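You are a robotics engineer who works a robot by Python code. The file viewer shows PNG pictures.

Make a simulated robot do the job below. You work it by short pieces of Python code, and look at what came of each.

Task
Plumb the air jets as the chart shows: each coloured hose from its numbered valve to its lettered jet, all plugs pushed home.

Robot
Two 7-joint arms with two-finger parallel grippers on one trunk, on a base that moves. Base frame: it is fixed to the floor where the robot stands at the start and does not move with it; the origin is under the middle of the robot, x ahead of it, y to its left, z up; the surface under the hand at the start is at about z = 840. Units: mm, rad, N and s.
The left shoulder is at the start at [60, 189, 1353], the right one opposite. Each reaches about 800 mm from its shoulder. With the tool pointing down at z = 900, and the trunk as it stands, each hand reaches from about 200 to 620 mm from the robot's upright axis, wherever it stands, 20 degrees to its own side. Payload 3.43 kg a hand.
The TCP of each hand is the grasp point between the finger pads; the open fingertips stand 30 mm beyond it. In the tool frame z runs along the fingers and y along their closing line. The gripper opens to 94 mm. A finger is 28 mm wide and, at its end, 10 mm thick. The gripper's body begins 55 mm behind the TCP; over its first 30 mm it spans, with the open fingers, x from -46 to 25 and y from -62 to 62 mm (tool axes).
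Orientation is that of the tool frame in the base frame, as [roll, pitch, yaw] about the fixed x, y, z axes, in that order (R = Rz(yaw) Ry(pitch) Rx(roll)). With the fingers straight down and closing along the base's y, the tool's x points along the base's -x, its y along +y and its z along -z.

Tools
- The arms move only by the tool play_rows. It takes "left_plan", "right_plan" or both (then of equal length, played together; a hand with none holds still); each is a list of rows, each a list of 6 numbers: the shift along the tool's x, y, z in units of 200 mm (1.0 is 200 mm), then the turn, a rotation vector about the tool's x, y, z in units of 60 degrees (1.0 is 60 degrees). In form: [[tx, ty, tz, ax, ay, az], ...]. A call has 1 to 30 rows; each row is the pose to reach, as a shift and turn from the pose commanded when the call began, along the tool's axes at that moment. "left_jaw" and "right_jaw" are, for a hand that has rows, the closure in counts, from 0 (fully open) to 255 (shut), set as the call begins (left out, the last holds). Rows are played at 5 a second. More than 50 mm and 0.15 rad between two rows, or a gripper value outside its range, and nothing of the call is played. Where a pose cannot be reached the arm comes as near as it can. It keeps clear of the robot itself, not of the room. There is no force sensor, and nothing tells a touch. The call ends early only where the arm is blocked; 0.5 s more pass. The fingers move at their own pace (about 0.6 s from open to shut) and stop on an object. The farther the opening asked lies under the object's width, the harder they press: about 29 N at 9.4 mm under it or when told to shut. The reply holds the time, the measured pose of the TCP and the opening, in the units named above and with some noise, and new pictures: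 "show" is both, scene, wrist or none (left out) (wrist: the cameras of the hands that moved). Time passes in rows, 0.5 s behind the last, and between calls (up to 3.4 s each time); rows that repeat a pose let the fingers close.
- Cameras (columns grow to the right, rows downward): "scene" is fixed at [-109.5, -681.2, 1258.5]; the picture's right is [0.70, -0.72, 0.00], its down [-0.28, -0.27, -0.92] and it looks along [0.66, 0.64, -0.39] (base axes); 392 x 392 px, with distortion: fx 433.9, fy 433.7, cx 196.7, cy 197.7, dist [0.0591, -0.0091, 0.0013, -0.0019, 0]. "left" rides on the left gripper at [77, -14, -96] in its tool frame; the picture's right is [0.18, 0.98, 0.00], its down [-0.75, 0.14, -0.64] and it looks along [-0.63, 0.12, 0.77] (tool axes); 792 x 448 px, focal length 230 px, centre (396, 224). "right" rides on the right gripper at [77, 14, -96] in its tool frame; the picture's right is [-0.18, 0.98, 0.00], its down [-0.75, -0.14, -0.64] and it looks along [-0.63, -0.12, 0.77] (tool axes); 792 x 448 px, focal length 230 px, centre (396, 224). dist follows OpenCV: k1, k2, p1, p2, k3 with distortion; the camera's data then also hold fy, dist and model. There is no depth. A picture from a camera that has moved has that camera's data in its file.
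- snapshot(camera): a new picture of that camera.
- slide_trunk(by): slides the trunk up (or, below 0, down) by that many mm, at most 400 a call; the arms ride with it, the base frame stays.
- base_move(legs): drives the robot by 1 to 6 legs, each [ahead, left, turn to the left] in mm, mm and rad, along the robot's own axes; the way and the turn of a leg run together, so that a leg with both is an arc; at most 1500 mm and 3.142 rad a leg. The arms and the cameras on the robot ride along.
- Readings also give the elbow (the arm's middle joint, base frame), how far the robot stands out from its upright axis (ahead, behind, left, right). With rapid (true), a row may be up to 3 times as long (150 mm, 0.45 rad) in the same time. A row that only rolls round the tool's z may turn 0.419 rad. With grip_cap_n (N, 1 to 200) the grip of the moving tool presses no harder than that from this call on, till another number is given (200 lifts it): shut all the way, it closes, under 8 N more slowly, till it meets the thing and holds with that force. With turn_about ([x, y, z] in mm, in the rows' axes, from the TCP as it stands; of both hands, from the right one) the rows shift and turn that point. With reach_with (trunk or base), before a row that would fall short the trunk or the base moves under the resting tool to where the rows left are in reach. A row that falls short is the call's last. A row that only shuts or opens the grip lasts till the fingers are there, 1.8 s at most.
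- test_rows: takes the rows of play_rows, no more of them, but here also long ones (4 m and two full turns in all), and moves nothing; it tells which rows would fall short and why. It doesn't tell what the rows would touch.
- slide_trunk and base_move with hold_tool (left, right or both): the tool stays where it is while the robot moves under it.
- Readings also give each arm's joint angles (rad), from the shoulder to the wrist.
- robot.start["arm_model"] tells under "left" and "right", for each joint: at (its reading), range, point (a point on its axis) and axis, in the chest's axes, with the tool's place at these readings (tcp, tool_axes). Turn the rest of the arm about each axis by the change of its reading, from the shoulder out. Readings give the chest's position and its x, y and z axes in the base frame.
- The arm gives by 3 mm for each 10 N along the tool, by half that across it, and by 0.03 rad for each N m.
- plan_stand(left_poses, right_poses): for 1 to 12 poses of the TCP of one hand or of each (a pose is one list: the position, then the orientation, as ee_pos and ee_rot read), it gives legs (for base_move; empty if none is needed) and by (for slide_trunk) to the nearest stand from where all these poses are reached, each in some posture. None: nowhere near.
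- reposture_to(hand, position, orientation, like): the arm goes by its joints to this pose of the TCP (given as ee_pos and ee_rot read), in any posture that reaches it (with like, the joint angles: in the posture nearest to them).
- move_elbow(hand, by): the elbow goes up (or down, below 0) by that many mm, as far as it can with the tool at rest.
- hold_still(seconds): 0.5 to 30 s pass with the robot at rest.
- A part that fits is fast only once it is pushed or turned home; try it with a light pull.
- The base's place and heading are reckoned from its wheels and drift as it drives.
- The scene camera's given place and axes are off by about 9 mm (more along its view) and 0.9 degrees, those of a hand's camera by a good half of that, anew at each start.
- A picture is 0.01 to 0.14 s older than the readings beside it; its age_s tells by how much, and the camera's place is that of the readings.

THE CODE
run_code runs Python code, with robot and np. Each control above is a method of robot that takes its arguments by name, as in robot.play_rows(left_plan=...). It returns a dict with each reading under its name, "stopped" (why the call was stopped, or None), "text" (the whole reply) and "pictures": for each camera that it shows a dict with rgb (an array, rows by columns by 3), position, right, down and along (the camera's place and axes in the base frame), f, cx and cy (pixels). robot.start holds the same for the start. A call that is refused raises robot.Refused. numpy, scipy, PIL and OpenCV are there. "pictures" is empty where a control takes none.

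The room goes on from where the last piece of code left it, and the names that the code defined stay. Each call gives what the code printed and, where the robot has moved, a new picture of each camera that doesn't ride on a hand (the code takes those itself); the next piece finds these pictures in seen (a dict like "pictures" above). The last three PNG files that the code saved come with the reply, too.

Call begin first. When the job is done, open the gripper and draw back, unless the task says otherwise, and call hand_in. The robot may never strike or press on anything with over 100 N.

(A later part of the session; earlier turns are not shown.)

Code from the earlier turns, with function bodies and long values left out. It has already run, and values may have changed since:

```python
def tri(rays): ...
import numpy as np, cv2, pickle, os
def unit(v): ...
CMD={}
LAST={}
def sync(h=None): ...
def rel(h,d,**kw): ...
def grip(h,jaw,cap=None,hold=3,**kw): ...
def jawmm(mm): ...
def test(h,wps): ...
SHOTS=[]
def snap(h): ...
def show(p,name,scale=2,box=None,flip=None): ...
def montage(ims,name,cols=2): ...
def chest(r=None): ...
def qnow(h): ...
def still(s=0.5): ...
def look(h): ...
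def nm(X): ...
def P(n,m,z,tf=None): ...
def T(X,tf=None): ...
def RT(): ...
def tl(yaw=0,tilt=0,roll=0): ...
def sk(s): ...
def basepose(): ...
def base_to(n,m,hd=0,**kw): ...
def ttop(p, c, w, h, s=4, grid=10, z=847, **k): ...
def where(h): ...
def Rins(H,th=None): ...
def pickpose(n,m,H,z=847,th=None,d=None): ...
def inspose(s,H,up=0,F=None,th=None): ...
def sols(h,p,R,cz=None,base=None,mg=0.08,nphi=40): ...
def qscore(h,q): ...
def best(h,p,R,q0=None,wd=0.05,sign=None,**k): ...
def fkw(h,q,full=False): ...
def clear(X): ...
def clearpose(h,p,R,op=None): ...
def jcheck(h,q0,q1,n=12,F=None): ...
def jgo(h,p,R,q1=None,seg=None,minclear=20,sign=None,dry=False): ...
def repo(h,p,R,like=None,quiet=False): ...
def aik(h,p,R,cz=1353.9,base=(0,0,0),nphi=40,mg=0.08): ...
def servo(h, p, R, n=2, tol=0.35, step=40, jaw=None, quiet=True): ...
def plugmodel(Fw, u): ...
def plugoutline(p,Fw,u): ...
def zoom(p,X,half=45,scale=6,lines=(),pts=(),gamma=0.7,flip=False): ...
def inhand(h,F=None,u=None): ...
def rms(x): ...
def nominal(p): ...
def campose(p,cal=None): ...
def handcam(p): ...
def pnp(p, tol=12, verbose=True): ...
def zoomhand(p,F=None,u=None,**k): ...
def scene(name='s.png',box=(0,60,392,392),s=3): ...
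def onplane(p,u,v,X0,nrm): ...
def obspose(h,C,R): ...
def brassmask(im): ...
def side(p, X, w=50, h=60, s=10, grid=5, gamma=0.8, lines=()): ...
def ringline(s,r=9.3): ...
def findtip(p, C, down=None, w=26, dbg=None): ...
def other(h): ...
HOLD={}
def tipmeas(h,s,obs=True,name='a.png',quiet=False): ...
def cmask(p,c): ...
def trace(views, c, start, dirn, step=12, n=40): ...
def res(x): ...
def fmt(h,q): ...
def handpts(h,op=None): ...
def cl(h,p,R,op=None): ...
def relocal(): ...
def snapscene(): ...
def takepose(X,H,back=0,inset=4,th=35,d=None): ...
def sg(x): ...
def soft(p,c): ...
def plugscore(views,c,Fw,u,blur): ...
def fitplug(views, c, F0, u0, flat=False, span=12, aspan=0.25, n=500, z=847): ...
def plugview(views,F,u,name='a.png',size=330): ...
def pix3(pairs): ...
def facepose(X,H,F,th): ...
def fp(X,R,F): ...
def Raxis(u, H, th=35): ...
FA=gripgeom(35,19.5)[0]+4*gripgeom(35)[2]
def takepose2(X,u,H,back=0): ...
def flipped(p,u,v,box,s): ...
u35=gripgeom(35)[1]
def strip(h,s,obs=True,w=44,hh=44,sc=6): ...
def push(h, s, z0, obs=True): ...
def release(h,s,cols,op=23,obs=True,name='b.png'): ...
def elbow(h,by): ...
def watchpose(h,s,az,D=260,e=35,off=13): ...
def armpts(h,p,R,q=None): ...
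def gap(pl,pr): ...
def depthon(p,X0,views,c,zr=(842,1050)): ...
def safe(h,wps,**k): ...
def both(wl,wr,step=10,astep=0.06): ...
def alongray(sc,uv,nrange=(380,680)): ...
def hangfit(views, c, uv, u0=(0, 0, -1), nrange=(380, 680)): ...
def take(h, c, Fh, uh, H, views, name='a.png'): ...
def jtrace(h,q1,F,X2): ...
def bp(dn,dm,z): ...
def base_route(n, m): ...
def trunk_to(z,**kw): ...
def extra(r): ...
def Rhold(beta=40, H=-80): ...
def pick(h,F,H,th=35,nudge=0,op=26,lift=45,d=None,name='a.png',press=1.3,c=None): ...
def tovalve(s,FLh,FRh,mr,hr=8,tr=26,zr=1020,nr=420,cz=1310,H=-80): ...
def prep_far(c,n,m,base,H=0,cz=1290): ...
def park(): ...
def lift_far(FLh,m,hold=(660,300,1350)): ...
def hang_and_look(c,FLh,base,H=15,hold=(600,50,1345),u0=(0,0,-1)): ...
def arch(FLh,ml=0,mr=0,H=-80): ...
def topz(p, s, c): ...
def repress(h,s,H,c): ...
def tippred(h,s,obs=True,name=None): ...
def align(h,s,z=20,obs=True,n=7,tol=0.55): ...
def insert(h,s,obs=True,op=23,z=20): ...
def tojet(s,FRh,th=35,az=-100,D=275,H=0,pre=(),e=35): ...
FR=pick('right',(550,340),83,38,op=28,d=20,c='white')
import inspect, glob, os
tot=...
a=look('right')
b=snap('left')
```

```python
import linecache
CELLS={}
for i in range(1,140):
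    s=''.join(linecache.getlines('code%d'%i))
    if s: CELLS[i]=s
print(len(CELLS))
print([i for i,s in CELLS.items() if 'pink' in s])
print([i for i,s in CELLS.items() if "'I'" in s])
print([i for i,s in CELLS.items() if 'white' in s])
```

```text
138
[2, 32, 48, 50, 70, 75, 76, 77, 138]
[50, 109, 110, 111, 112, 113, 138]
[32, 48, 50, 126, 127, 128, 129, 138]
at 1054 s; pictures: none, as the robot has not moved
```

```python
print(test('right',[(P(480,230,1290),tl(-90,-10))]))
p,R_=P(440,150,1345),tl(-10,22); q1=best('right',p,R_,sign=1); print(q1)
mn,tr=jcheck('right',qnow('right'),q1); print(mn); print(tr[::2].round())
jtrace('right',q1,FR,np.array([500,0,850.]))
```

```text
every row is in reach
[-0.87  0.33  0.16  1.78 -0.5   0.74  1.4 ]
{'table': 307, 'jets': 316, 'valves': 310, 'tubs': 662, 'wall': 354, 'chart': 285}
[[ 500.  250. 1180.]
 [ 479.  242. 1206.]
 [ 462.  229. 1231.]
 [ 449.  212. 1256.]
 [ 443.  193. 1283.]
 [ 440.  173. 1312.]
 [ 442.  155. 1345.]]
[ 502.  271. 1144.] d 400.0 z [ 0.04  0.43 -0.9 ] y [ 1.   -0.09  0.  ]
[ 479.  260. 1168.] d 411.0 z [ 0.02  0.35 -0.94] y [0.98 0.17 0.09]
[ 461.  243. 1191.] d 420.0 z [ 0.03  0.26 -0.96] y [0.9  0.42 0.14]
[ 450.  222. 1215.] d 430.0 z [ 0.07  0.17 -0.98] y [0.76 0.63 0.16]
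[ 446.  198. 1242.] d 442.0 z [ 0.15  0.08 -0.99] y [0.57 0.8  0.15]
[ 448.  175. 1271.] d 459.0 z [ 0.25 -0.   -0.97] y [0.37 0.92 0.09]
[ 454.  153. 1305.] d 482.0 z [ 0.37 -0.07 -0.93] y [ 0.17  0.98 -0.  ]
at 1054 s; pictures: scene
```

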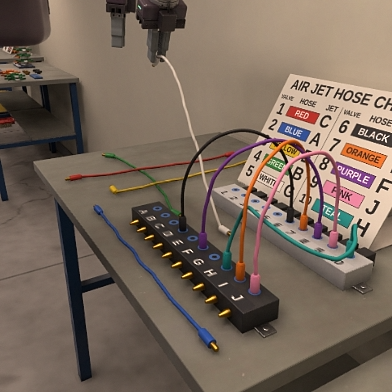

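```python
safe('right',[(P(480,230,1290),tl(-90,-10))],step=12); still(1); s1=snapscene()
p,R_=P(440,150,1345),tl(-10,22); q1=best('right',p,R_,sign=1)
jgo('right',p,R_,q1,seg=6); still(2); sc=snapscene()
montage([show(s,'a.png',2,(60,0,360,300)) for s in (s1,sc)],'a.png')
```

```text
right t=1057 pos [ 526.7  100.7 1290.4] err [-0.31 -0.39  0.4 ] rot err(deg) [-0.44  0.02  0.21] open 12.1 q [-0.733, 0.717, 0.045, 1.401, 0.161, 0.867, 2.206]
jgo [-0.73  0.72  0.04  1.4   0.16  0.87  2.2 ] -> [-0.87  0.34  0.14  1.79 -0.5   0.74  1.4 ] {'table': 421, 'jets': 405, 'valves': 406, 'tubs': 703, 'wall': 375, 'chart': 364}
right t=1064 pos [ 466.6   34.8 1345. ] err [-1.21  0.75  0.  ] rot err(deg) [-0.27  0.25  0.01] open 12.1 q [-0.871, 0.323, 0.136, 1.812, -0.504, 0.742, 1.403]
at 1066 s; pictures: scene, a.png
```

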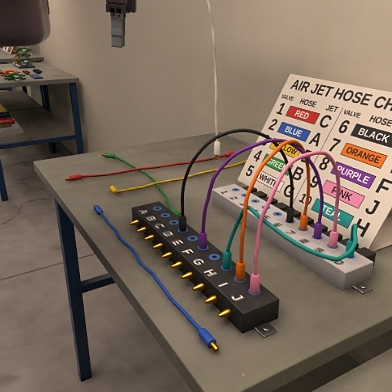

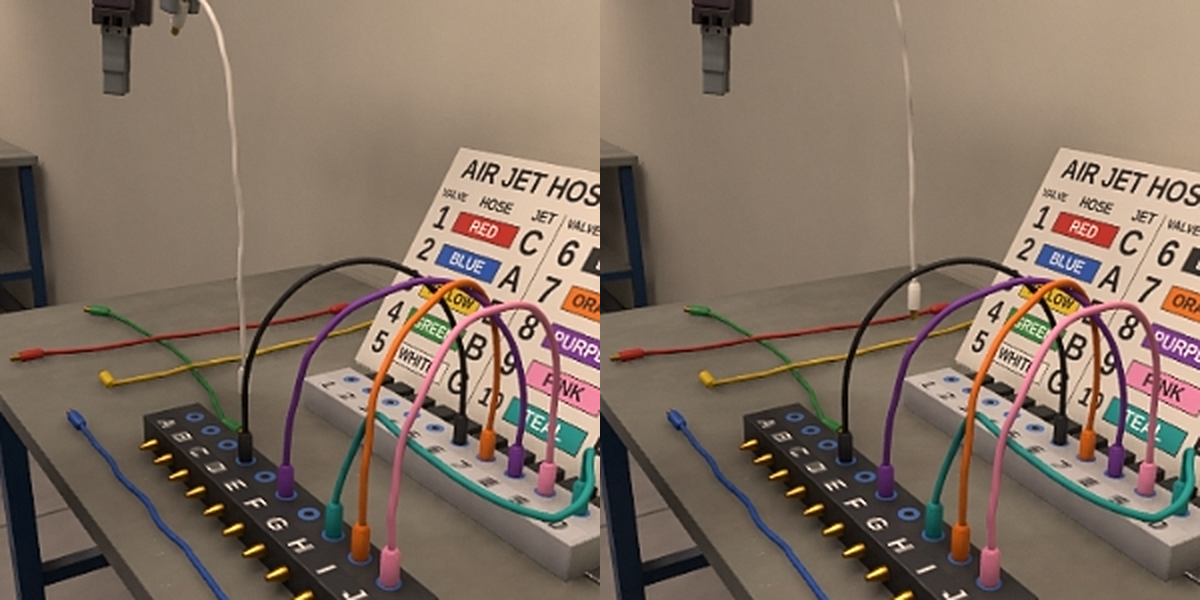

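```python
X=alongray(sc,(217,155.5)); print(X[::14].round())
X0=X[np.abs(X[:,0]-560).argmin()]; print(X0)
for H in (-65,-80):
    p,R_=takepose2(X0,(0,0,-1),H,90); q1=best('left',p,R_,q0=np.array([0,1,.4,1.4,-1.5,-.6,.6]),sign=-1,wd=0.1); print(H,T(p),q1,cl('left',p,R_,70))
    if q1 is not None:
        mn,tr=jcheck('left',qnow('left'),q1); print(mn,tr[::2].round())
```

```text
[[ 380. -190. 1071.]
 [ 391. -173. 1064.]
 [ 402. -157. 1058.]
 [ 413. -140. 1051.]
 [ 424. -123. 1044.]
 [ 435. -107. 1038.]
 [ 446.  -90. 1031.]
 [ 457.  -73. 1024.]
 [ 468.  -57. 1018.]
 [ 479.  -40. 1011.]
 [ 490.  -24. 1004.]
 [ 501.   -7.  998.]
 [ 512.   10.  991.]
 [ 523.   26.  985.]
 [ 533.   43.  978.]
 [ 544.   60.  971.]
 [ 555.   76.  965.]
 [ 566.   93.  958.]
 [ 577.  110.  951.]
 [ 588.  126.  945.]
 [ 599.  143.  938.]
 [ 610.  159.  931.]
 [ 621.  176.  925.]
 [ 632.  193.  918.]
 [ 643.  209.  912.]
 [ 654.  226.  905.]
 [ 665.  243.  898.]
 [ 676.  259.  892.]]
[560.09  83.4  961.8 ]
-65 [514.37 181.44 997.84] [ 0.12  1.09  0.56  1.41 -1.36 -0.59  0.13] {}
{'table': 125, 'jets': 134, 'valves': 125, 'tubs': 577, 'wall': 272, 'chart': 168} [[ 508.  515. 1190.]
 [ 533.  509. 1149.]
 [ 562.  482. 1111.]
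 [ 584.  430. 1074.]
 [ 589.  357. 1041.]
 [ 567.  271. 1013.]
 [ 515.  186.  997.]]
-80 [541.3  189.93 997.84] [ 0.15  1.19  0.47  1.2  -1.92 -0.66  0.46] {}
{'table': 125, 'jets': 155, 'valves': 125, 'tubs': 589, 'wall': 230, 'chart': 140} [[ 508.  515. 1190.]
 [ 545.  528. 1156.]
 [ 593.  509. 1125.]
 [ 632.  453. 1093.]
 [ 644.  369. 1057.]
 [ 614.  275. 1023.]
 [ 542.  194.  997.]]
at 1066 s; pictures: none, as the robot has not moved
```

```python
grip('left',jawmm(70),hold=0,quiet=True)
p,R_=takepose2((578,112,950),(0,0,-1),-65,100); q1=best('left',p,R_,q0=np.array([0,1,.4,1.4,-1.5,-.6,.6]),sign=-1,wd=0.1); jgo('left',p,R_,q1)
still(1); a=pnp(look('left')); sc=snapscene()
Fh,uh=hangfit([a,sc],'white',(217,155.5),nrange=(500,660)); montage(plugview([a,sc],Fh,uh,None)+[show(a,'a.png',0.74,(150,0,650,448),flip=1)],'a.png',3)
```

```text
jgo [ 0.56  0.87  0.1   1.43 -0.11  0.79 -1.01] -> [ 0.22  1.15  0.54  1.3  -1.56 -0.59  0.25] {'table': 113, 'jets': 143, 'valves': 133, 'tubs': 604, 'wall': 261, 'chart': 159}
left t=1071 pos [570.5  76.8 986.5] err [-0.16 -1.41  0.46] rot err(deg) [0.07 0.23 0.17] open 69.9 q [0.204, 1.148, 0.525, 1.344, -1.522, -0.592, 0.22]
pnp left rings [10, 0] shift [-0.24 -0.02  0.17] [-0.01  0.04 -0.01] rms px 0.01
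white face [574.44 108.32 955.91] axis [ 0.13  0.15 -0.98] heading 50.3 score 2.20 [np.float32(1.25), np.float32(0.95)]
at 1072 s; pictures: scene, a.png
```

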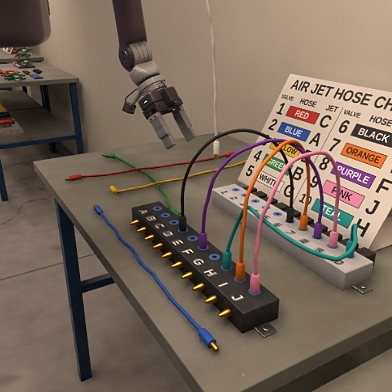

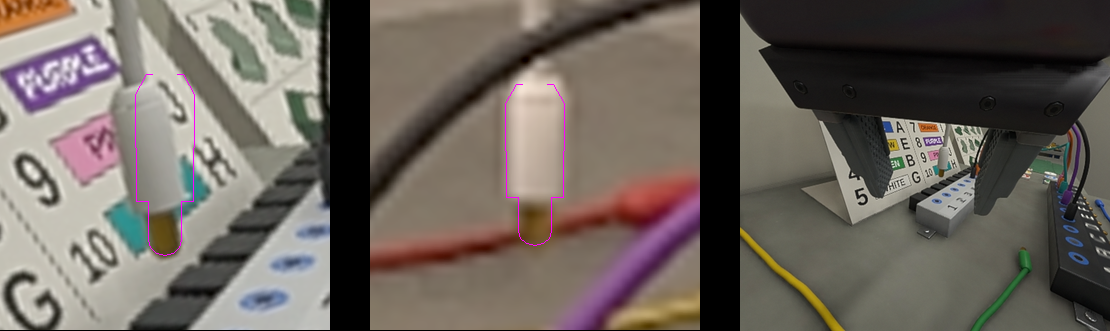

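```python
DN=np.array([0,0,-1.])
def tipfit(views,F0):
    C=P(*(np.array(F0)+9.5*DN)); rs=[];ims=[]
    for v in views:
        r,I=findtip(v,C); ims.append(I)
        if r is not None: rs.append(r)
    print('rays',len(rs))
    if len(rs)<2: return None,ims
    C,e=tri(rs); print('miss',np.round(e,1)); return T(C)-9.5*DN,ims
F1,ims=tipfit([a,sc],Fh+[1,1,0]); print(F1)
if F1 is None: F1=Fh+[1,1,0]
safe('left',[takepose2(F1,DN,-80,45)],jaw=jawmm(50),step=15,quiet=True)
b=pnp(look('left')); F2,ims=tipfit([a,b,sc],F1); print(F2)
montage(plugview([a,b,sc],F1 if F2 is None else F2,DN,None)+ims,'a.png',3)
```

```text
rays 2
miss [0.8 0.8]
[576.59 107.41 953.68]
pnp left rings [11, 10, 0] shift [-0.17 -0.97 -0.21] [ 0.01  0.02 -0.02] rms px 0.05
rays 3
miss [0.7 0.2 0.7]
[576.48 107.33 953.84]
at 1075 s; pictures: scene, a.png
```

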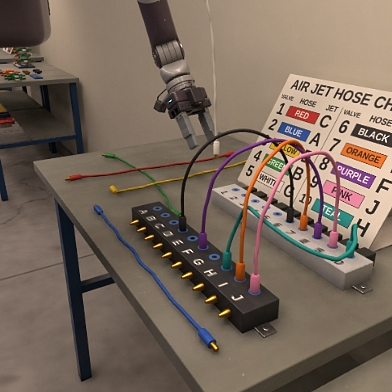

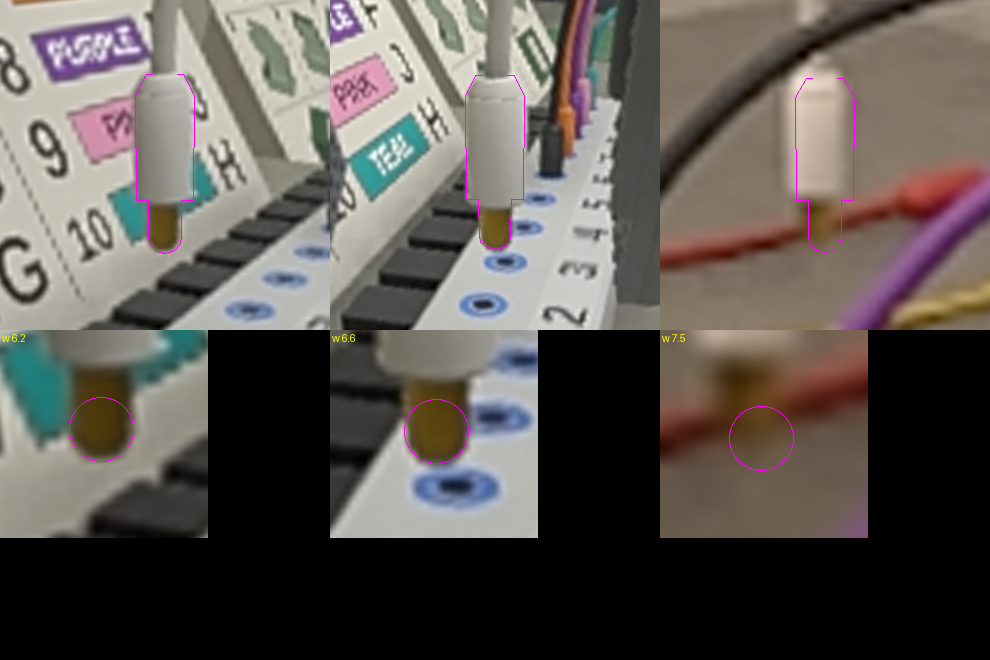

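```python
C=P(*(F2+9.5*DN)); o=campose(sc)[0]
rs=[findtip(a,C)[0],findtip(b,C)[0],(o,unit(P(*(Fh+9.5*uh))-o))]; C,e=tri(rs); F3=T(C)-9.5*DN; print(F3,e)
ims=plugview([a,b,sc],F3,DN,None,280)
assert np.linalg.norm(F3-F2)<6
safe('left',[takepose2(F3,DN,-80,0)],jaw=jawmm(40),step=8,quiet=True); still()
grip('left',255,cap=200,hold=5); c_=look('left')
montage(ims+[zoomhand(c_,FA,u35,scale=3.1)],'a.png',4)
```

```text
[575.68 110.28 955.53] [np.float64(0.3223887437057468), np.float64(0.15199189194030702), np.float64(0.4630809336499725)]
left hand would fall short: row 1 (row 1: the arm would meet the other arm; short by 14.0 mm and 0.0 rad; the last pose is in reach with the trunk moved by -150.0 mm; with reach_with the robot looks for a place from which the rows are in reach)
Traceback (most recent call last):
  File "code146", line 5, in <module>
    safe('left',[takepose2(F3,DN,-80,0)],jaw=jawmm(40),step=8,quiet=True); still()
    ~~~~^^^^^^^^^^^^^^^^^^^^^^^^^^^^^^^^^^^^^^^^^^^^^^^^^^^^^^^^^^^^^^^^^
RuntimeError: not in reach
at 1075 s; pictures: scene
```

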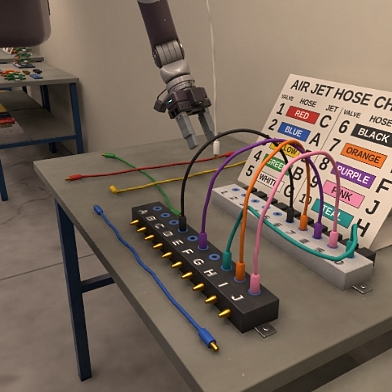

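```python
safe('right',[(P(440,80,1345),tl(-10,22))],step=6); still(2)
F1=F3+[0,-70,0]
safe('left',[takepose2(F1,DN,-70,85)],step=15,quiet=True); still(1); a=pnp(look('left'))
safe('left',[takepose2(F1,DN,-80,45)],step=15,quiet=True); b=pnp(look('left')); sc=snapscene()
F2,ims=tipfit([a,b,sc],F1); print(F2)
montage(plugview([a,b,sc],F1 if F2 is None else F2,DN,None)+ims,'a.png',3)
print(test('left',[takepose2(F1,DN,-80,0)]))
```

```text
right t=1078 pos [ 448.9  -35.1 1346.3] err [-0.93 -1.49  1.3 ] rot err(deg) [-0.25  0.3  -0.16] open 12.1 q [-0.74, 0.197, 0.117, 2.032, -0.536, 0.628, 1.332]
pnp left rings [13, 12, 11, 10, 1, 0] shift [-0.   -0.9   0.67] [ 0.09  0.08 -0.13] rms px 0.09
pnp left rings [13, 12, 11, 10, 1] shift [ 0.91 -0.51  1.17] [ 0.18 -0.02 -0.05] rms px 0.11
rays 2
miss [0.2 0.2]
[575.92  48.84 953.52]
every row is in reach
at 1084 s; pictures: scene, a.png
```

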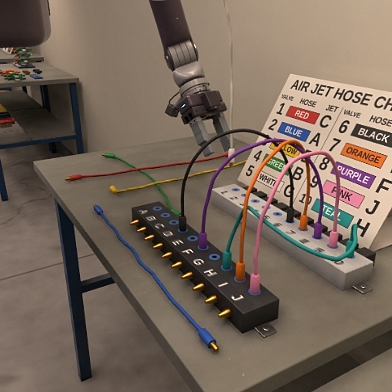

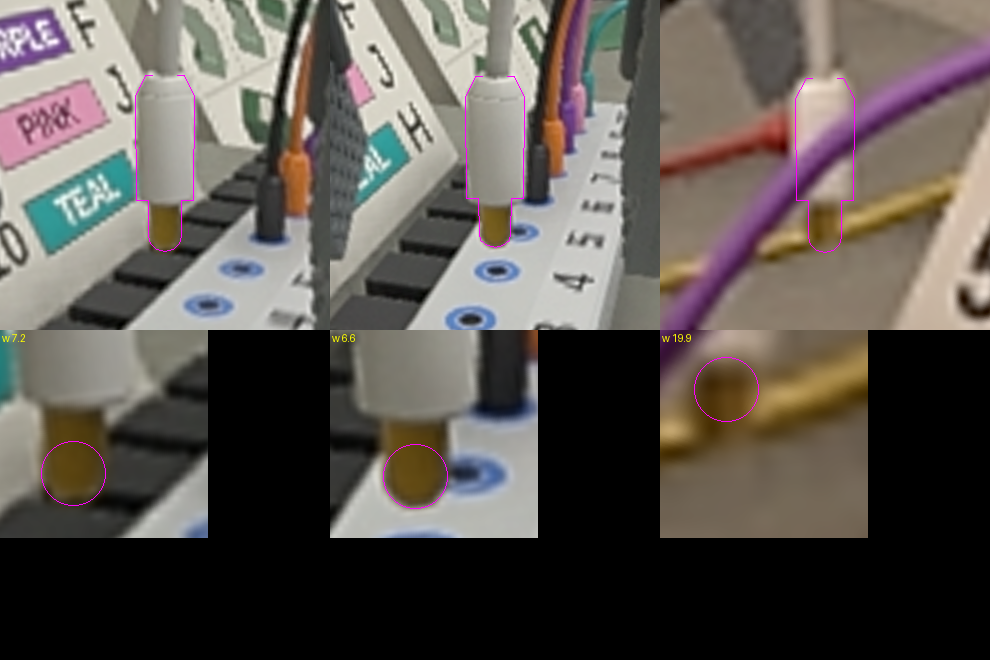

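```python
safe('left',[takepose2(F2,DN,-80,0)],jaw=jawmm(40),step=8,quiet=True); still()
grip('left',255,cap=200,hold=5); c_=look('left')
Fh=F2
p,R_=fp((420,0,1080),tl(0,42),FR); q1=best('right',p,R_,sign=-1,wd=0.05); print(q1)
print(test('right',[(P(420,20,1230),tl(-10,22))]))
montage([zoomhand(c_,FA,u35,scale=4),show(snap('right'),'a.png',1,(150,0,650,448),flip=1)],'a.png',2)
```

```text
left t=1088 pos [574.5 -81.5 989.4] err [-0.23 -0.98 -0.16] rot err(deg) [0.12 0.16 0.14] open 12.8 q [-0.155, 1.342, 0.264, 1.18, -1.778, -0.586, 0.641]
[-0.76  0.56  0.85  2.06  0.58 -0.99  0.27]
every row is in reach
at 1088 s; pictures: scene, a.png
```

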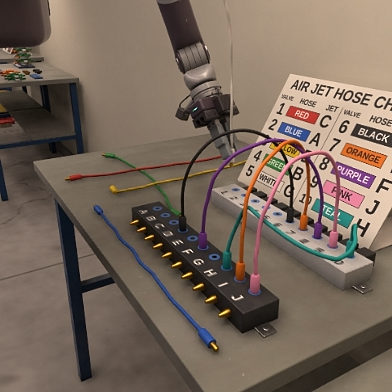

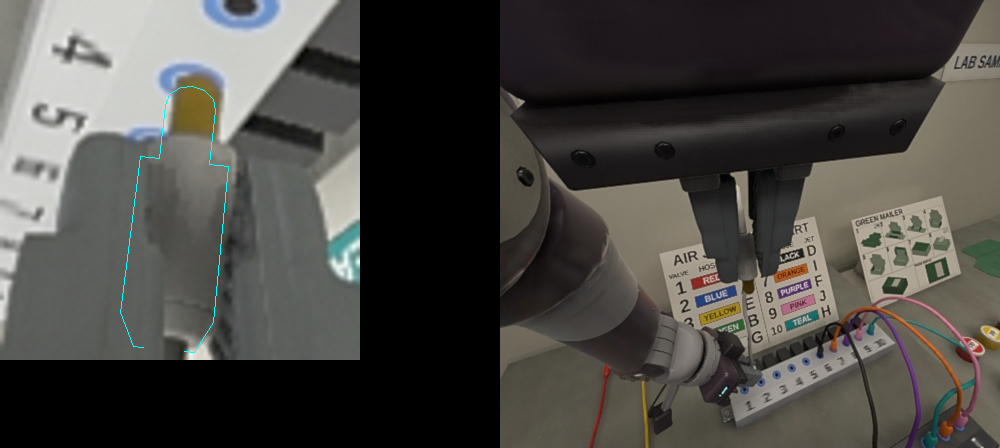

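```python
safe('right',[(P(420,20,1230),tl(-10,22))],step=12)
p,R_=fp((415,10,1090),tl(0,42),FR); q1=best('right',p,R_,sign=-1,wd=0.05); print(q1); jtrace('right',q1,FR,Fh)
scene(box=(100,0,392,330),s=2)
```

```text
right t=1091 pos [ 415.   -87.4 1230.6] err [-0.09 -0.94  0.6 ] rot err(deg) [-0.05  0.09 -0.05] open 12.1 q [-0.627, 0.091, 0.627, 2.047, -1.208, 0.297, 1.963]
[-0.81  0.58  0.74  2.14  0.62 -0.98  0.28]
[ 430.   15. 1191.] d 281.0 z [ 0.37 -0.07 -0.93] y [ 0.18  0.98 -0.  ]
[ 379.   53. 1151.] d 279.0 z [ 0.2   0.07 -0.98] y [0.12 0.99 0.1 ]
[ 352.   87. 1126.] d 285.0 z [ 0.14  0.21 -0.97] y [0.09 0.97 0.23]
[ 350.  107. 1108.] d 280.0 z [ 0.19  0.3  -0.93] y [0.08 0.94 0.32]
[ 368.  102. 1094.] d 257.0 z [ 0.33  0.3  -0.89] y [0.05 0.94 0.33]
[ 394.   69. 1085.] d 226.0 z [ 0.5   0.2  -0.84] y [0.01 0.97 0.23]
[ 417.   11. 1090.] d 213.0 z [ 0.67  0.   -0.74] y [-0.  1.  0.]
at 1091 s; pictures: scene, s.png
```

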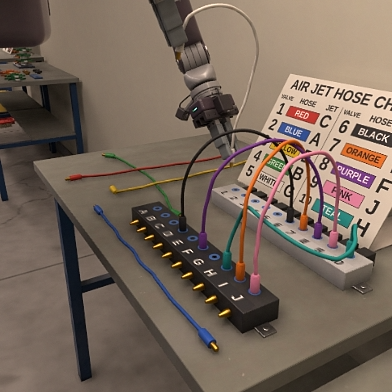

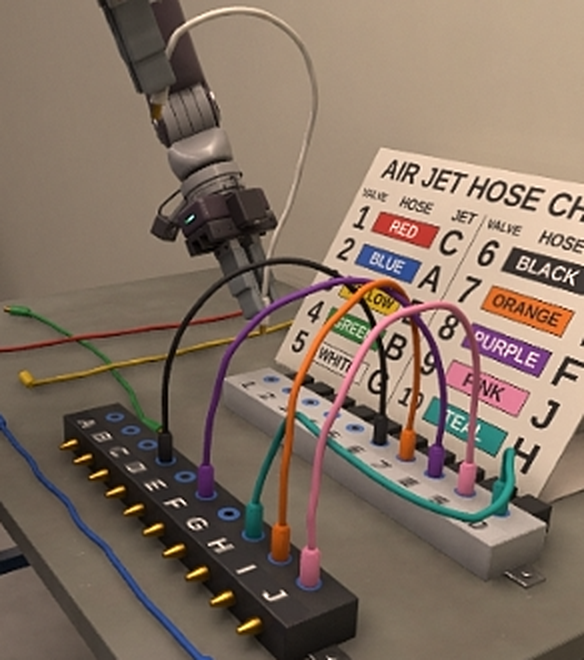

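```python
jgo('right',p,R_,q1,seg=6)
print(chest()[0][2],where('left'),where('right'))
print(test('left',[fp(sk(5)+[0,0,70],Rins(-80),FA),fp(sk(5)+[0,0,28],Rins(-80),FA)]))
for cz in (1310,1350):
    for b_ in ((57,55),(30,30)):
        print(cz,b_,best('left',*fp(sk(5),Rins(-80),FA),sign=-1,cz=cz,base=b_),best('right',*fp((415,10,1010),tl(4,26),FR),sign=-1,cz=cz,base=b_))
scene(box=(100,0,392,330),s=2)
```

```text
jgo [-0.63  0.09  0.63  2.05 -1.21  0.3   1.96] -> [-0.81  0.58  0.74  2.14  0.62 -0.98  0.28] {'table': 246, 'jets': 208, 'valves': 262, 'tubs': 453, 'wall': 458, 'chart': 361}
Traceback (most recent call last):
  File "code150", line 1, in <module>
    jgo('right',p,R_,q1,seg=6)
    ~~~^^^^^^^^^^^^^^^^^^^^^^^
Refused: it found no way there; nothing moved
at 1097 s; pictures: scene
```

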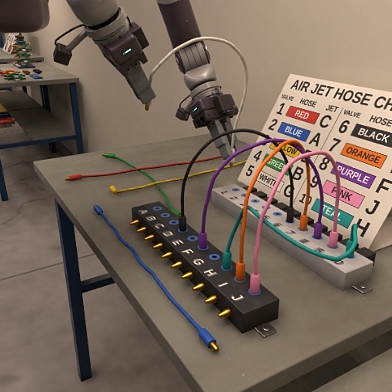

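```python
still(); sync(); print(where('right'),qnow('right'),LAST['r']['right_opening'],where('left'),qnow('left'),LAST['r']['left_opening'])
print(RT().T@CMD['right'][1])
for X,R2 in (((415,10,1090),tl(0,42)),((415,10,1120),tl(0,35)),((430,10,1120),tl(5,30))):
    print(test('right',[fp(X,R2,FR)]))
```

```text
[ 374.01   62.26 1134.8 ] [-0.79  0.47  0.77  2.1   0.34 -0.76  0.56] 12.1 [572.75  65.1  992.2 ] [-0.15  1.39  0.26  1.14 -1.78 -0.59  0.64] 12.8
[[-0.86  0.01  0.51]
 [ 0.13  0.97  0.19]
 [-0.49  0.23 -0.84]]
right hand would fall short: row 1 (row 1: the arm would meet the robot's body; short by 14.0 mm and 0.07 rad; the last pose is in reach with the trunk moved by -100.0 mm; with reach_with the robot looks for a place from which the rows are in reach)
every row is in reach
every row is in reach
at 1097 s; pictures: scene
```

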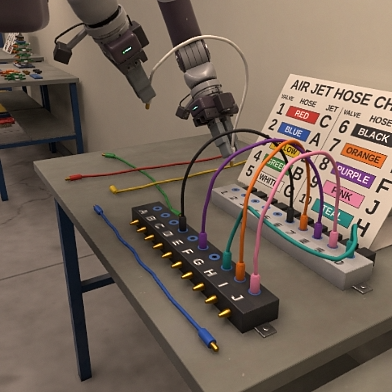

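```python
safe('right',[fp((430,30,1110),tl(5,31),FR)],step=10)
base_to(22,40); relocal()
print(where('left'),where('right'))
both([fp((600,20,1040),Rins(-80),FA)],[fp((420,40,1110),tl(6,31),FR)],step=12)
scene(box=(100,0,392,330),s=2)
```

```text
right t=1100 pos [ 408.3  -77.8 1145. ] err [-0.74 -1.63 -2.56] rot err(deg) [-0.02  0.06 -0.02] open 12.1 q [-0.668, 0.496, 0.648, 2.115, 0.494, -0.642, 0.108]
base [25.19 45.61  0.1 ] None
TF [3.2191, 2.0725, 0.004, -0.258] shift [-0.43  0.79  0.01] n [6, 5] rms 0.35
[539.74  49.79 993.6 ] [ 377.46   11.42 1145.7 ]
left t=1105 pos [ 587.7 -115.1 1073.8] err [-2.28 -1.53 -2.25] rot err(deg) [ 0.06  0.12 -0.22] open 12.8 q [-0.164, 1.325, 0.089, 1.138, -2.073, -0.665, 1.012]
right t=1105 pos [ 401.4  -62.2 1149.7] err [0.22 1.38 2.13] rot err(deg) [-0.    0.18 -0.09] open 12.1 q [-0.688, 0.539, 0.564, 2.044, 0.581, -0.543, 0.005]
at 1105 s; pictures: scene, s.png
```

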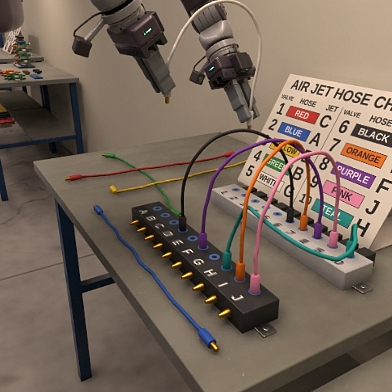

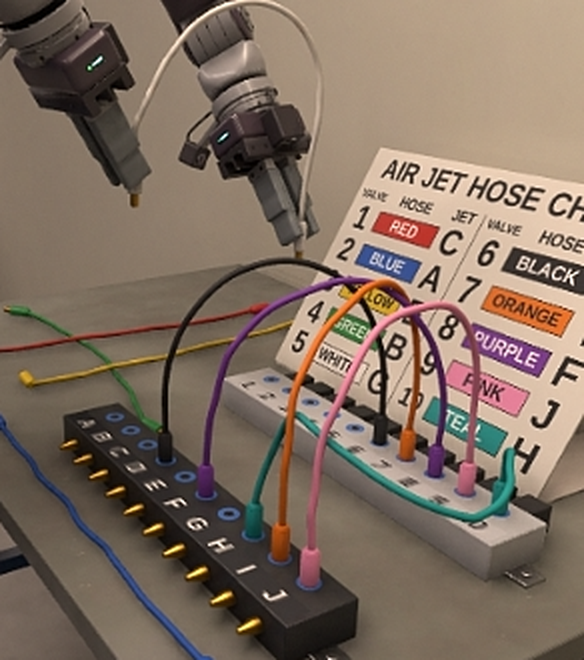

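```python
tovalve(5,FA,FR,12,hr=4,nr=415,zr=1010)
```

```text
left t=1107 pos [ 592.1 -118.9 1145.8] err [-1.87 -0.86 -0.95] rot err(deg) [ 0.06  0.12 -0.22] open 12.6 q [-0.169, 1.155, 0.066, 1.251, -2.154, -0.703, 1.122]
right t=1107 pos [ 399.6  -49.7 1160.8] err [0.08 0.37 2.53] rot err(deg) [ 0.38 -0.01  0.26] open 12.1 q [-0.738, 0.524, 0.527, 2.061, 0.688, -0.517, -0.026]
chest 1312.7 None []
left t=1113 pos [ 567.1 -214.1  943.7] err [ 2.51 -0.39  2.15] rot err(deg) [ 0.05  0.02 -0.15] open 12.6 q [-0.354, 1.534, -0.005, 0.878, -2.164, -0.641, 1.318]
right t=1113 pos [ 394.4  -88.7 1052.8] err [1.8  0.67 3.76] rot err(deg) [-0.14 -0.04 -0.09] open 12.1 q [-0.593, 0.482, 0.536, 2.096, 0.56, -0.433, -0.037]
face offset n,m,z [ 0.96  3.07 29.13] 2 views, miss 1.2, in hand [ 7.76  0.29 -3.53] rings [2, 6]
at 1114 s; pictures: scene, a.png, b.png
```

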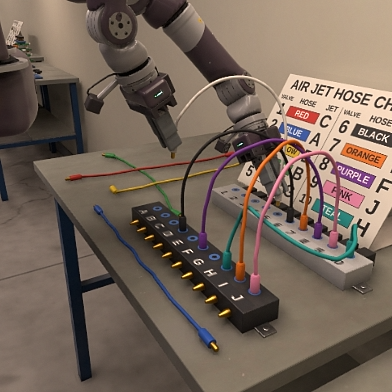

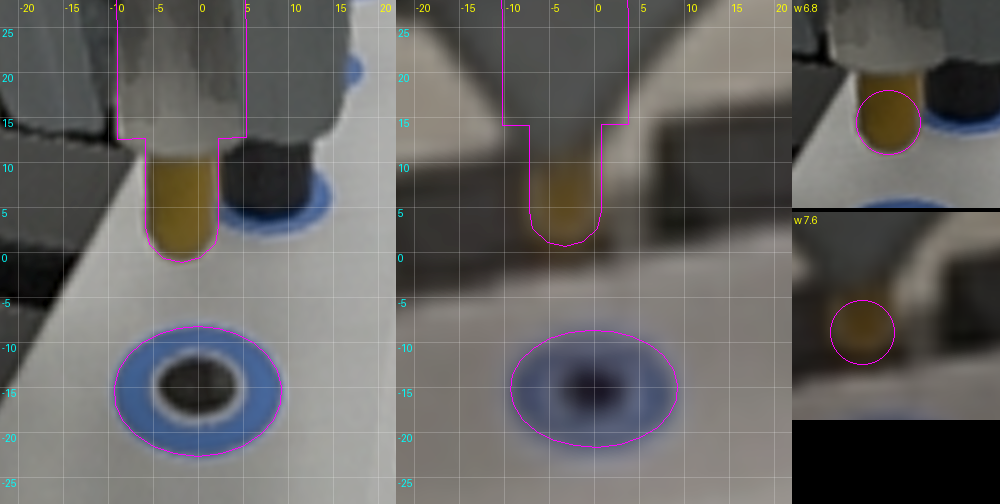

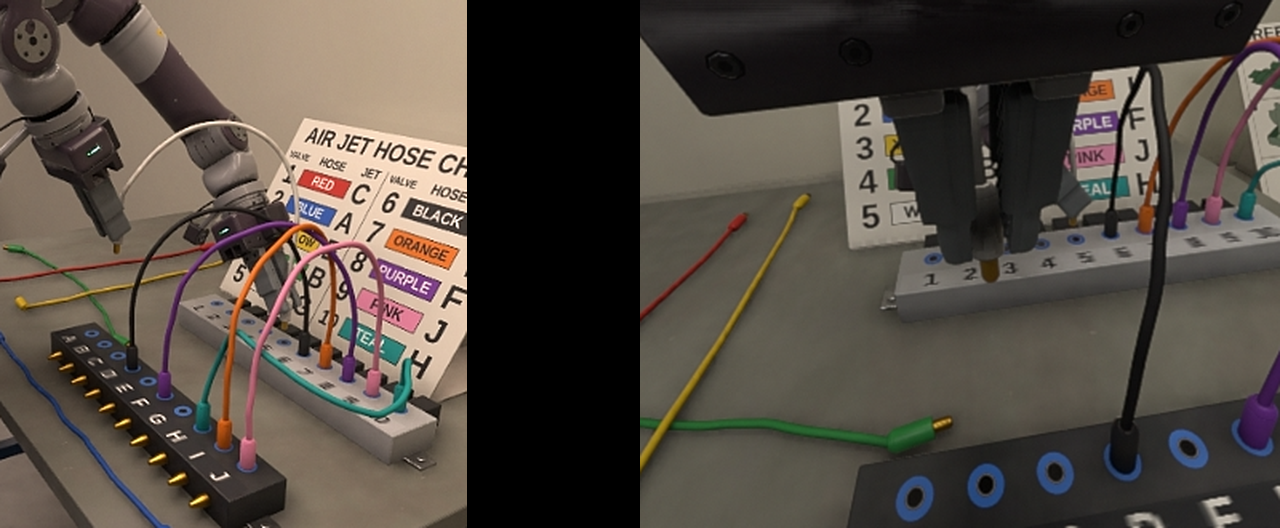

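```python
C1=HOLD['C'].copy()
rel('left',RT()@[-1,-3,-3],step=5,quiet=True,hold=1)
off,msg=tipmeas('left',5,name='c.png'); print(HOLD['C']-C1)
if '2 views' in msg and np.linalg.norm(HOLD['C']-C1)<1.6:
    HOLD['C']=(HOLD['C']+C1)/2; ok=insert('left',5)
```

```text
face offset n,m,z [-0.78  0.5  27.28] 2 views, miss 0.2, in hand [ 7.58  0.32 -4.76] rings [2, 6]
[-0.19  0.04 -1.23]
align [([-0.7, 0.2, 26.7], 2), ([0.5, -0.0, 20.6], 2)]
push 5 ok aim:face ['12.0:11.4', '9.0:8.8', '6.0:5.3', '2.0:3.9', '-2.0:0.5', '-4.5:-1.6', '-6.5:-2.0', '-6.5:-2.0', '1.5:-0.9', '-7.0:-1.9', '-1.7:-1.2']
at 1129 s; pictures: scene, c.png, a.png, b.png
```

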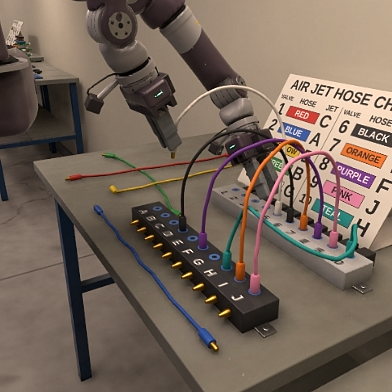

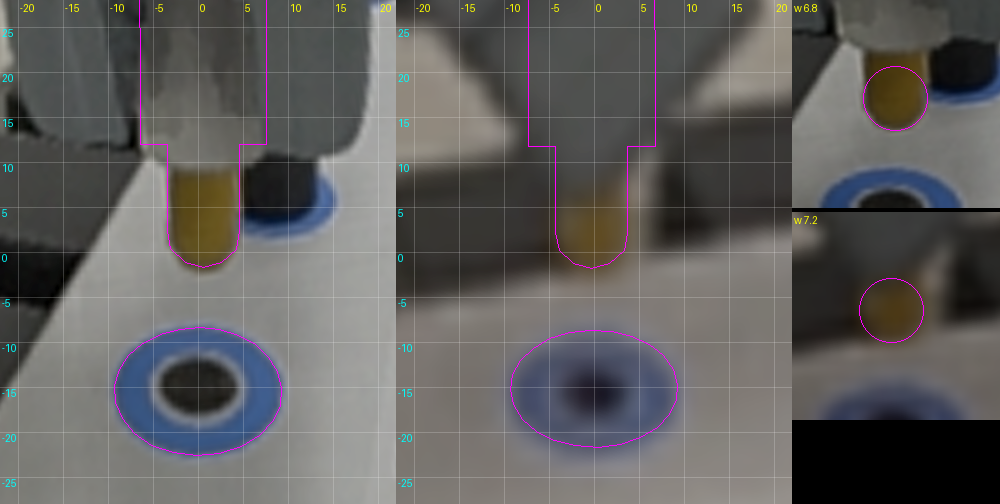

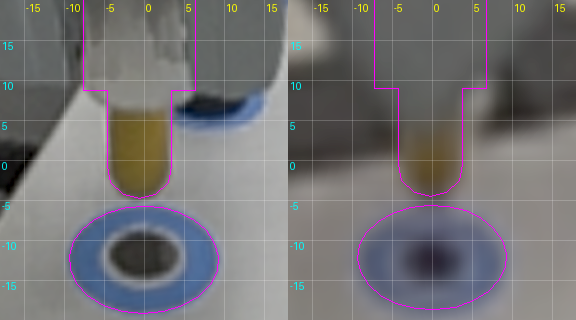

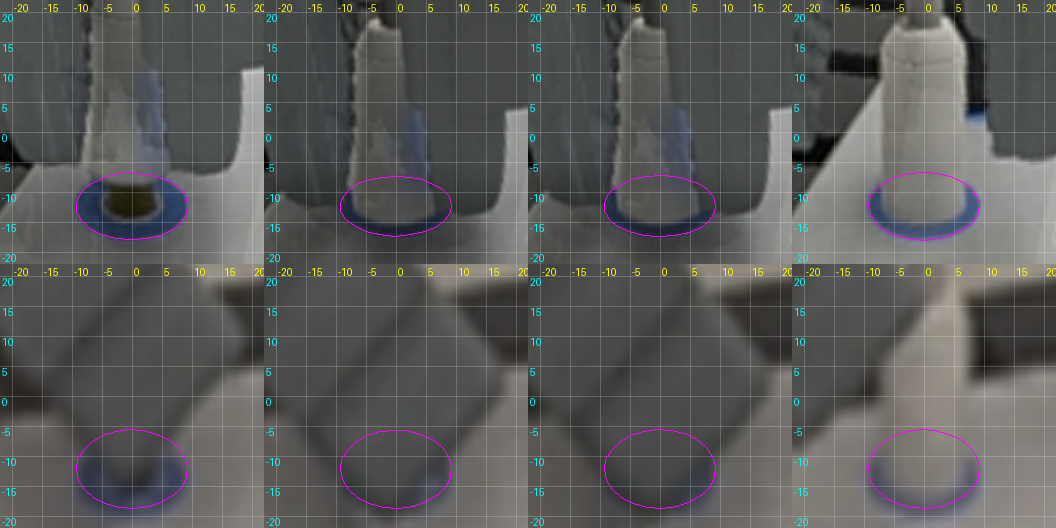

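```python
safe('left',[(CMD['left'][0]+RT()@[10,130,80],None)],step=20,quiet=True); grip('left',255,hold=0,quiet=True)
safe('right',[fp((420,35,1050),Rins(0),FR)],step=15,quiet=True)
base_to(-25,0); relocal(); print(where('right'),where('left'))
safe('right',[fp((365,-20,1050),Rins(0),FR),fp((362,-157,1030),Rins(0),FR),fp((383,-157,940),Rins(0),FR)],step=10)
pw=watchpose('left','G',-112,D=350,e=32); print(T(pw[0]),test('left',[pw]))
scene(box=(100,0,392,330),s=2.5)
```

```text
base [-27.4   -5.96   0.06] None
TF [3.4019, 2.7036, -0.0752, -0.2594] shift [-0.14 -0.03 -0.08] n [4, 6] rms 0.31
[ 347.8    -9.6  1089.58] [ 553.74   38.96 1014.38]
right t=1141 pos [ 311.7 -243.6  975.7] err [-1.18 -1.72 -0.4 ] rot err(deg) [-0.19 -0.07 -0.18] open 12.1 q [-0.162, 0.665, 0.834, 1.95, 0.126, -0.92, 0.061]
[ 479.2    -0.27 1060.99] every row is in reach
at 1141 s; pictures: scene, s.png
```

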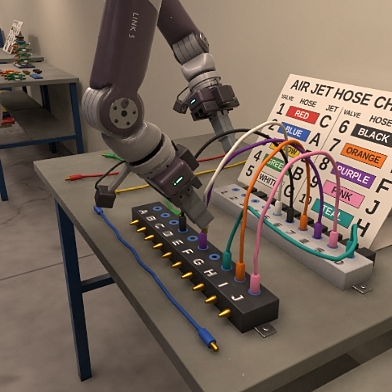

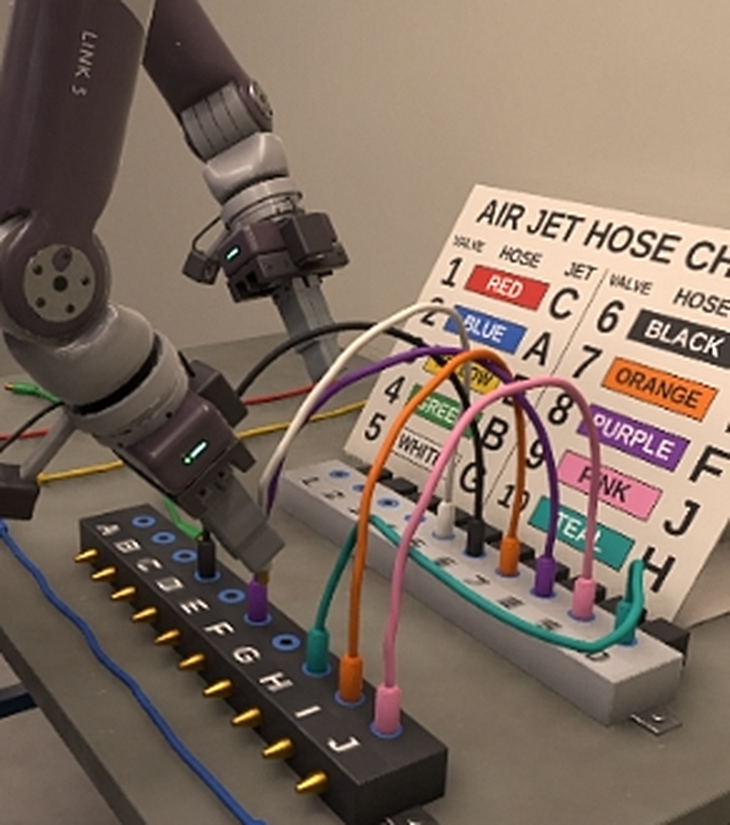

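```python
pw=watchpose('left','G',-113,D=358,e=33); safe('left',[pw],step=20,quiet=True)
safe('right',[fp((383,-157,914),Rins(0),FR),fp(sk('G')+[0,0,28],Rins(0),FR)],step=6)
HOLD.clear(); HOLD['C']=FR+9.5*u35
off,msg=tipmeas('right','G'); show(SHOTS[-1],'b.png',3.5,(300,40,500,220),flip=1)
```

```text
right t=1145 pos [ 328.  -246.9  941.3] err [-2.13 -0.65 -0.3 ] rot err(deg) [-0.19 -0.07 -0.18] open 12.1 q [-0.154, 0.799, 0.824, 1.803, 0.12, -0.897, 0.054]
face offset n,m,z [-1.57  0.11 28.51] 2 views, miss 0.1, in hand [1.58 0.49 0.62] rings [4, 1]
at 1145 s; pictures: scene, a.png, b.png
```

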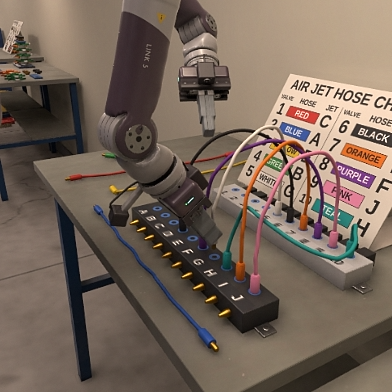

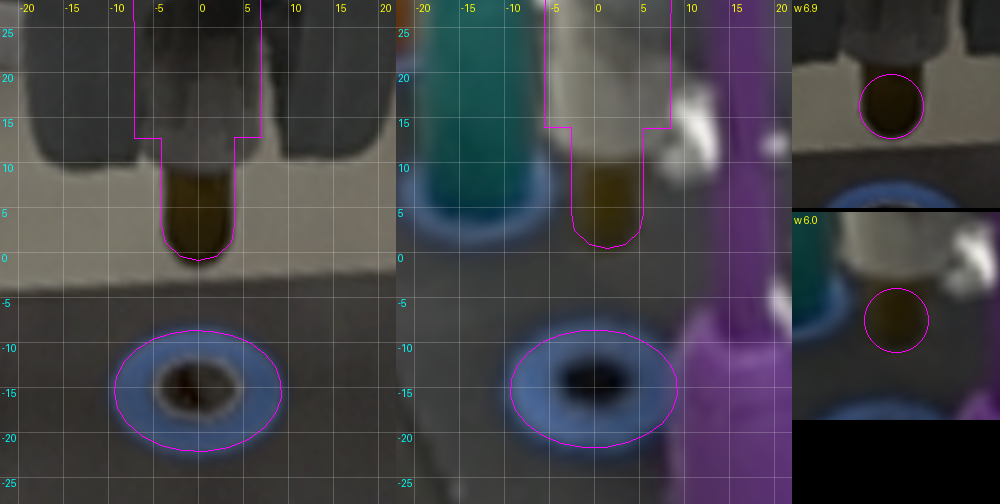

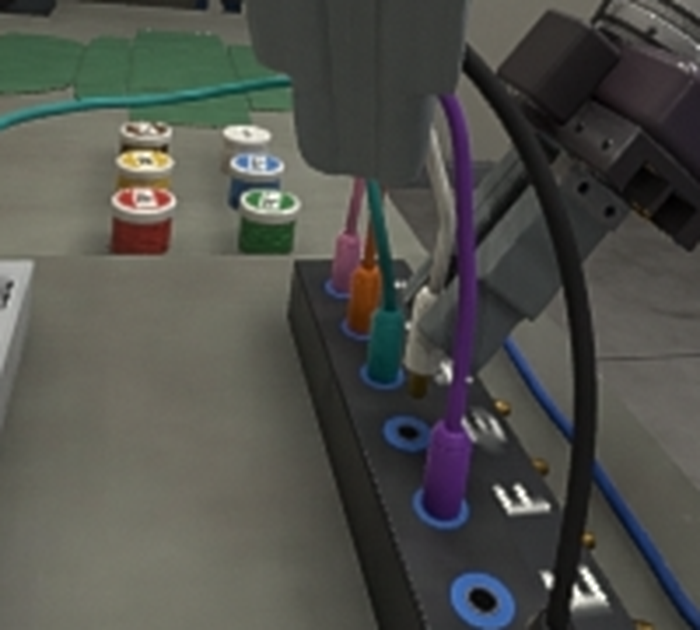

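```python
b=pnp(SHOTS[-1],verbose=False); S3=P(*sk('G')); C=P(*(sk('G')+off))
montage([side(b,S3+[0,0,38],50,66,10,lines=plugoutline(b,C,RT()@np.array([-np.sin(t),0,-np.cos(t)])),gamma=0.7,grid=0)[0] for t in (0,np.radians(4))],'a.png')
```

```text
at 1145 s; pictures: a.png
```

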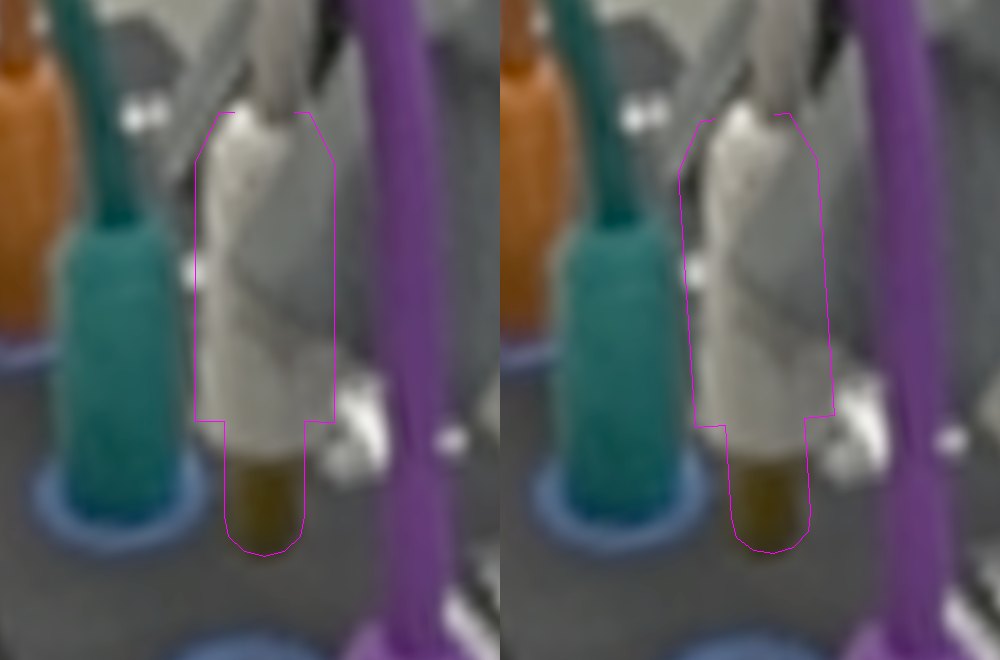

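```python
ok=insert('right','G',op=19)
```

```text
align [([-1.7, 0.1, 28.5], 4), ([-0.0, -0.5, 19.9], 4)]
push G ok aim:face ['12.0:12.2', '9.0:9.8', '6.0:7.3', '2.0:4.9', '-2.0:1.8', '-4.5:-0.8', '-6.5:-1.1', '-6.5:-1.1', '2.4:1.1', '-6.1:-1.0', '-0.8:-0.3']
at 1159 s; pictures: scene, a.png, b.png
```

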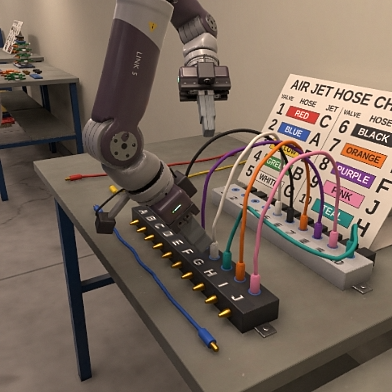

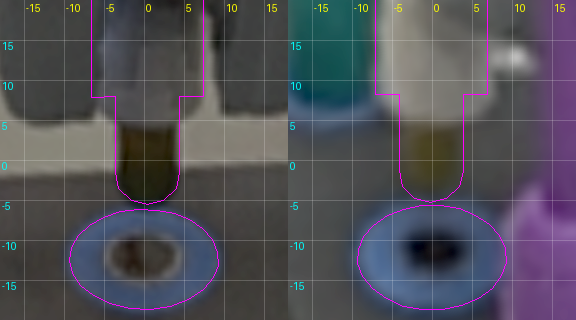

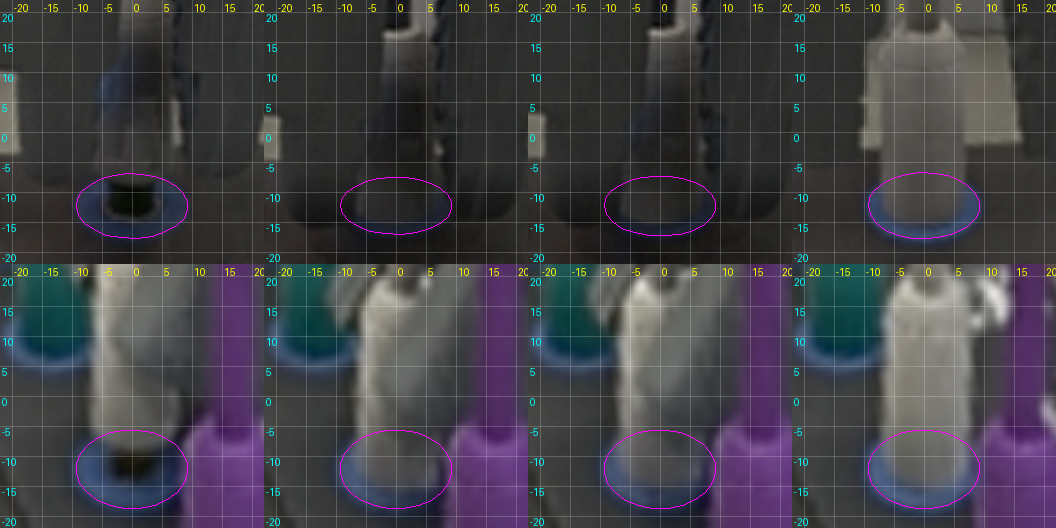

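```python
print(CELLS[114][:700])
print([l for l in LAST['r']['text'].split('\n') if 'stands' in l])
X=where('right'); print(X, test('right',[(P(X[0]-15,X[1],X[2]+40),tl(0,30)),(P(X[0]-20,X[1],1050),tl(0,22)),(P(X[0]-20,X[1],1160),tl(0,15))]))
```

```text
park()
base_route(140,0); relocal()
safe('left',[(P(690,270,1100),tl(-30,-10))],jaw=0)
a=look('left')
montage([ttop(a,[730,230],200,220,3,20),show(snapscene(),'a.png',2,(0,60,392,350))],'a.png')

['stands out: [622.0, 263.0, 262.0, 264.0]']
[ 358.39 -157.84  935.88] right hand would fall short: row 3 (row 3: joint 4 at its end (1 is at the shoulder); short by 15.0 mm and 0.017 rad; another posture of the arm reaches the last pose; with reach_with the robot looks for a place from which the rows are in reach)
at 1159 s; pictures: scene
```

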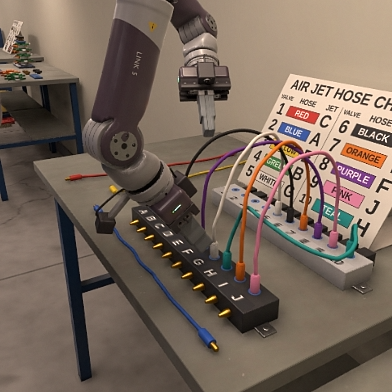

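```python
park()
safe('left',[(P(420,380,1130),tl(-40,-5))],jaw=0,quiet=True)
a=look('left'); ttop(a,[540,330],620,640,1.5,50).save('a.png')
print(basepose(),chest()[0][2],where('left'),where('right'))
```

```text
chest 1369.6 None []
jgo [-0.12  0.32  0.48  2.17  0.22 -0.15 -0.1 ] -> [ 0.05 -0.05  0.29  2.22  0.    0.67 -0.05] {'table': 278, 'jets': 240, 'valves': 299, 'tubs': 335, 'wall': 508, 'chart': 399}
right t=1166 pos [ 232.9 -272.  1279.9] err [-0.28  0.1  -0.02] rot err(deg) [-0.06  0.13 -0.12] open 19.4 q [0.058, 0.01, 0.159, 2.307, -0.002, 0.665, -0.051]
jgo [ 0.09  1.05  0.07  1.27 -2.44 -1.25  0.68] -> [ 0.17  0.38  0.37  1.85 -0.1   0.61 -0.61] {'table': 289, 'jets': 255, 'valves': 259, 'tubs': 550, 'wall': 273, 'chart': 200}
left t=1171 pos [ 427.8  152.  1188.2] err [-0.71  0.02 -1.72] rot err(deg) [-0.03  0.01 -0.14] open 0.1 q [0.162, 0.426, 0.239, 1.943, -0.098, 0.602, -0.611]
[-27.41  -6.66   0.14] 1360.5 [ 419.32  380.09 1129.88] [ 291.98 -206.61 1280.48]
at 1175 s; pictures: scene, a.png
```

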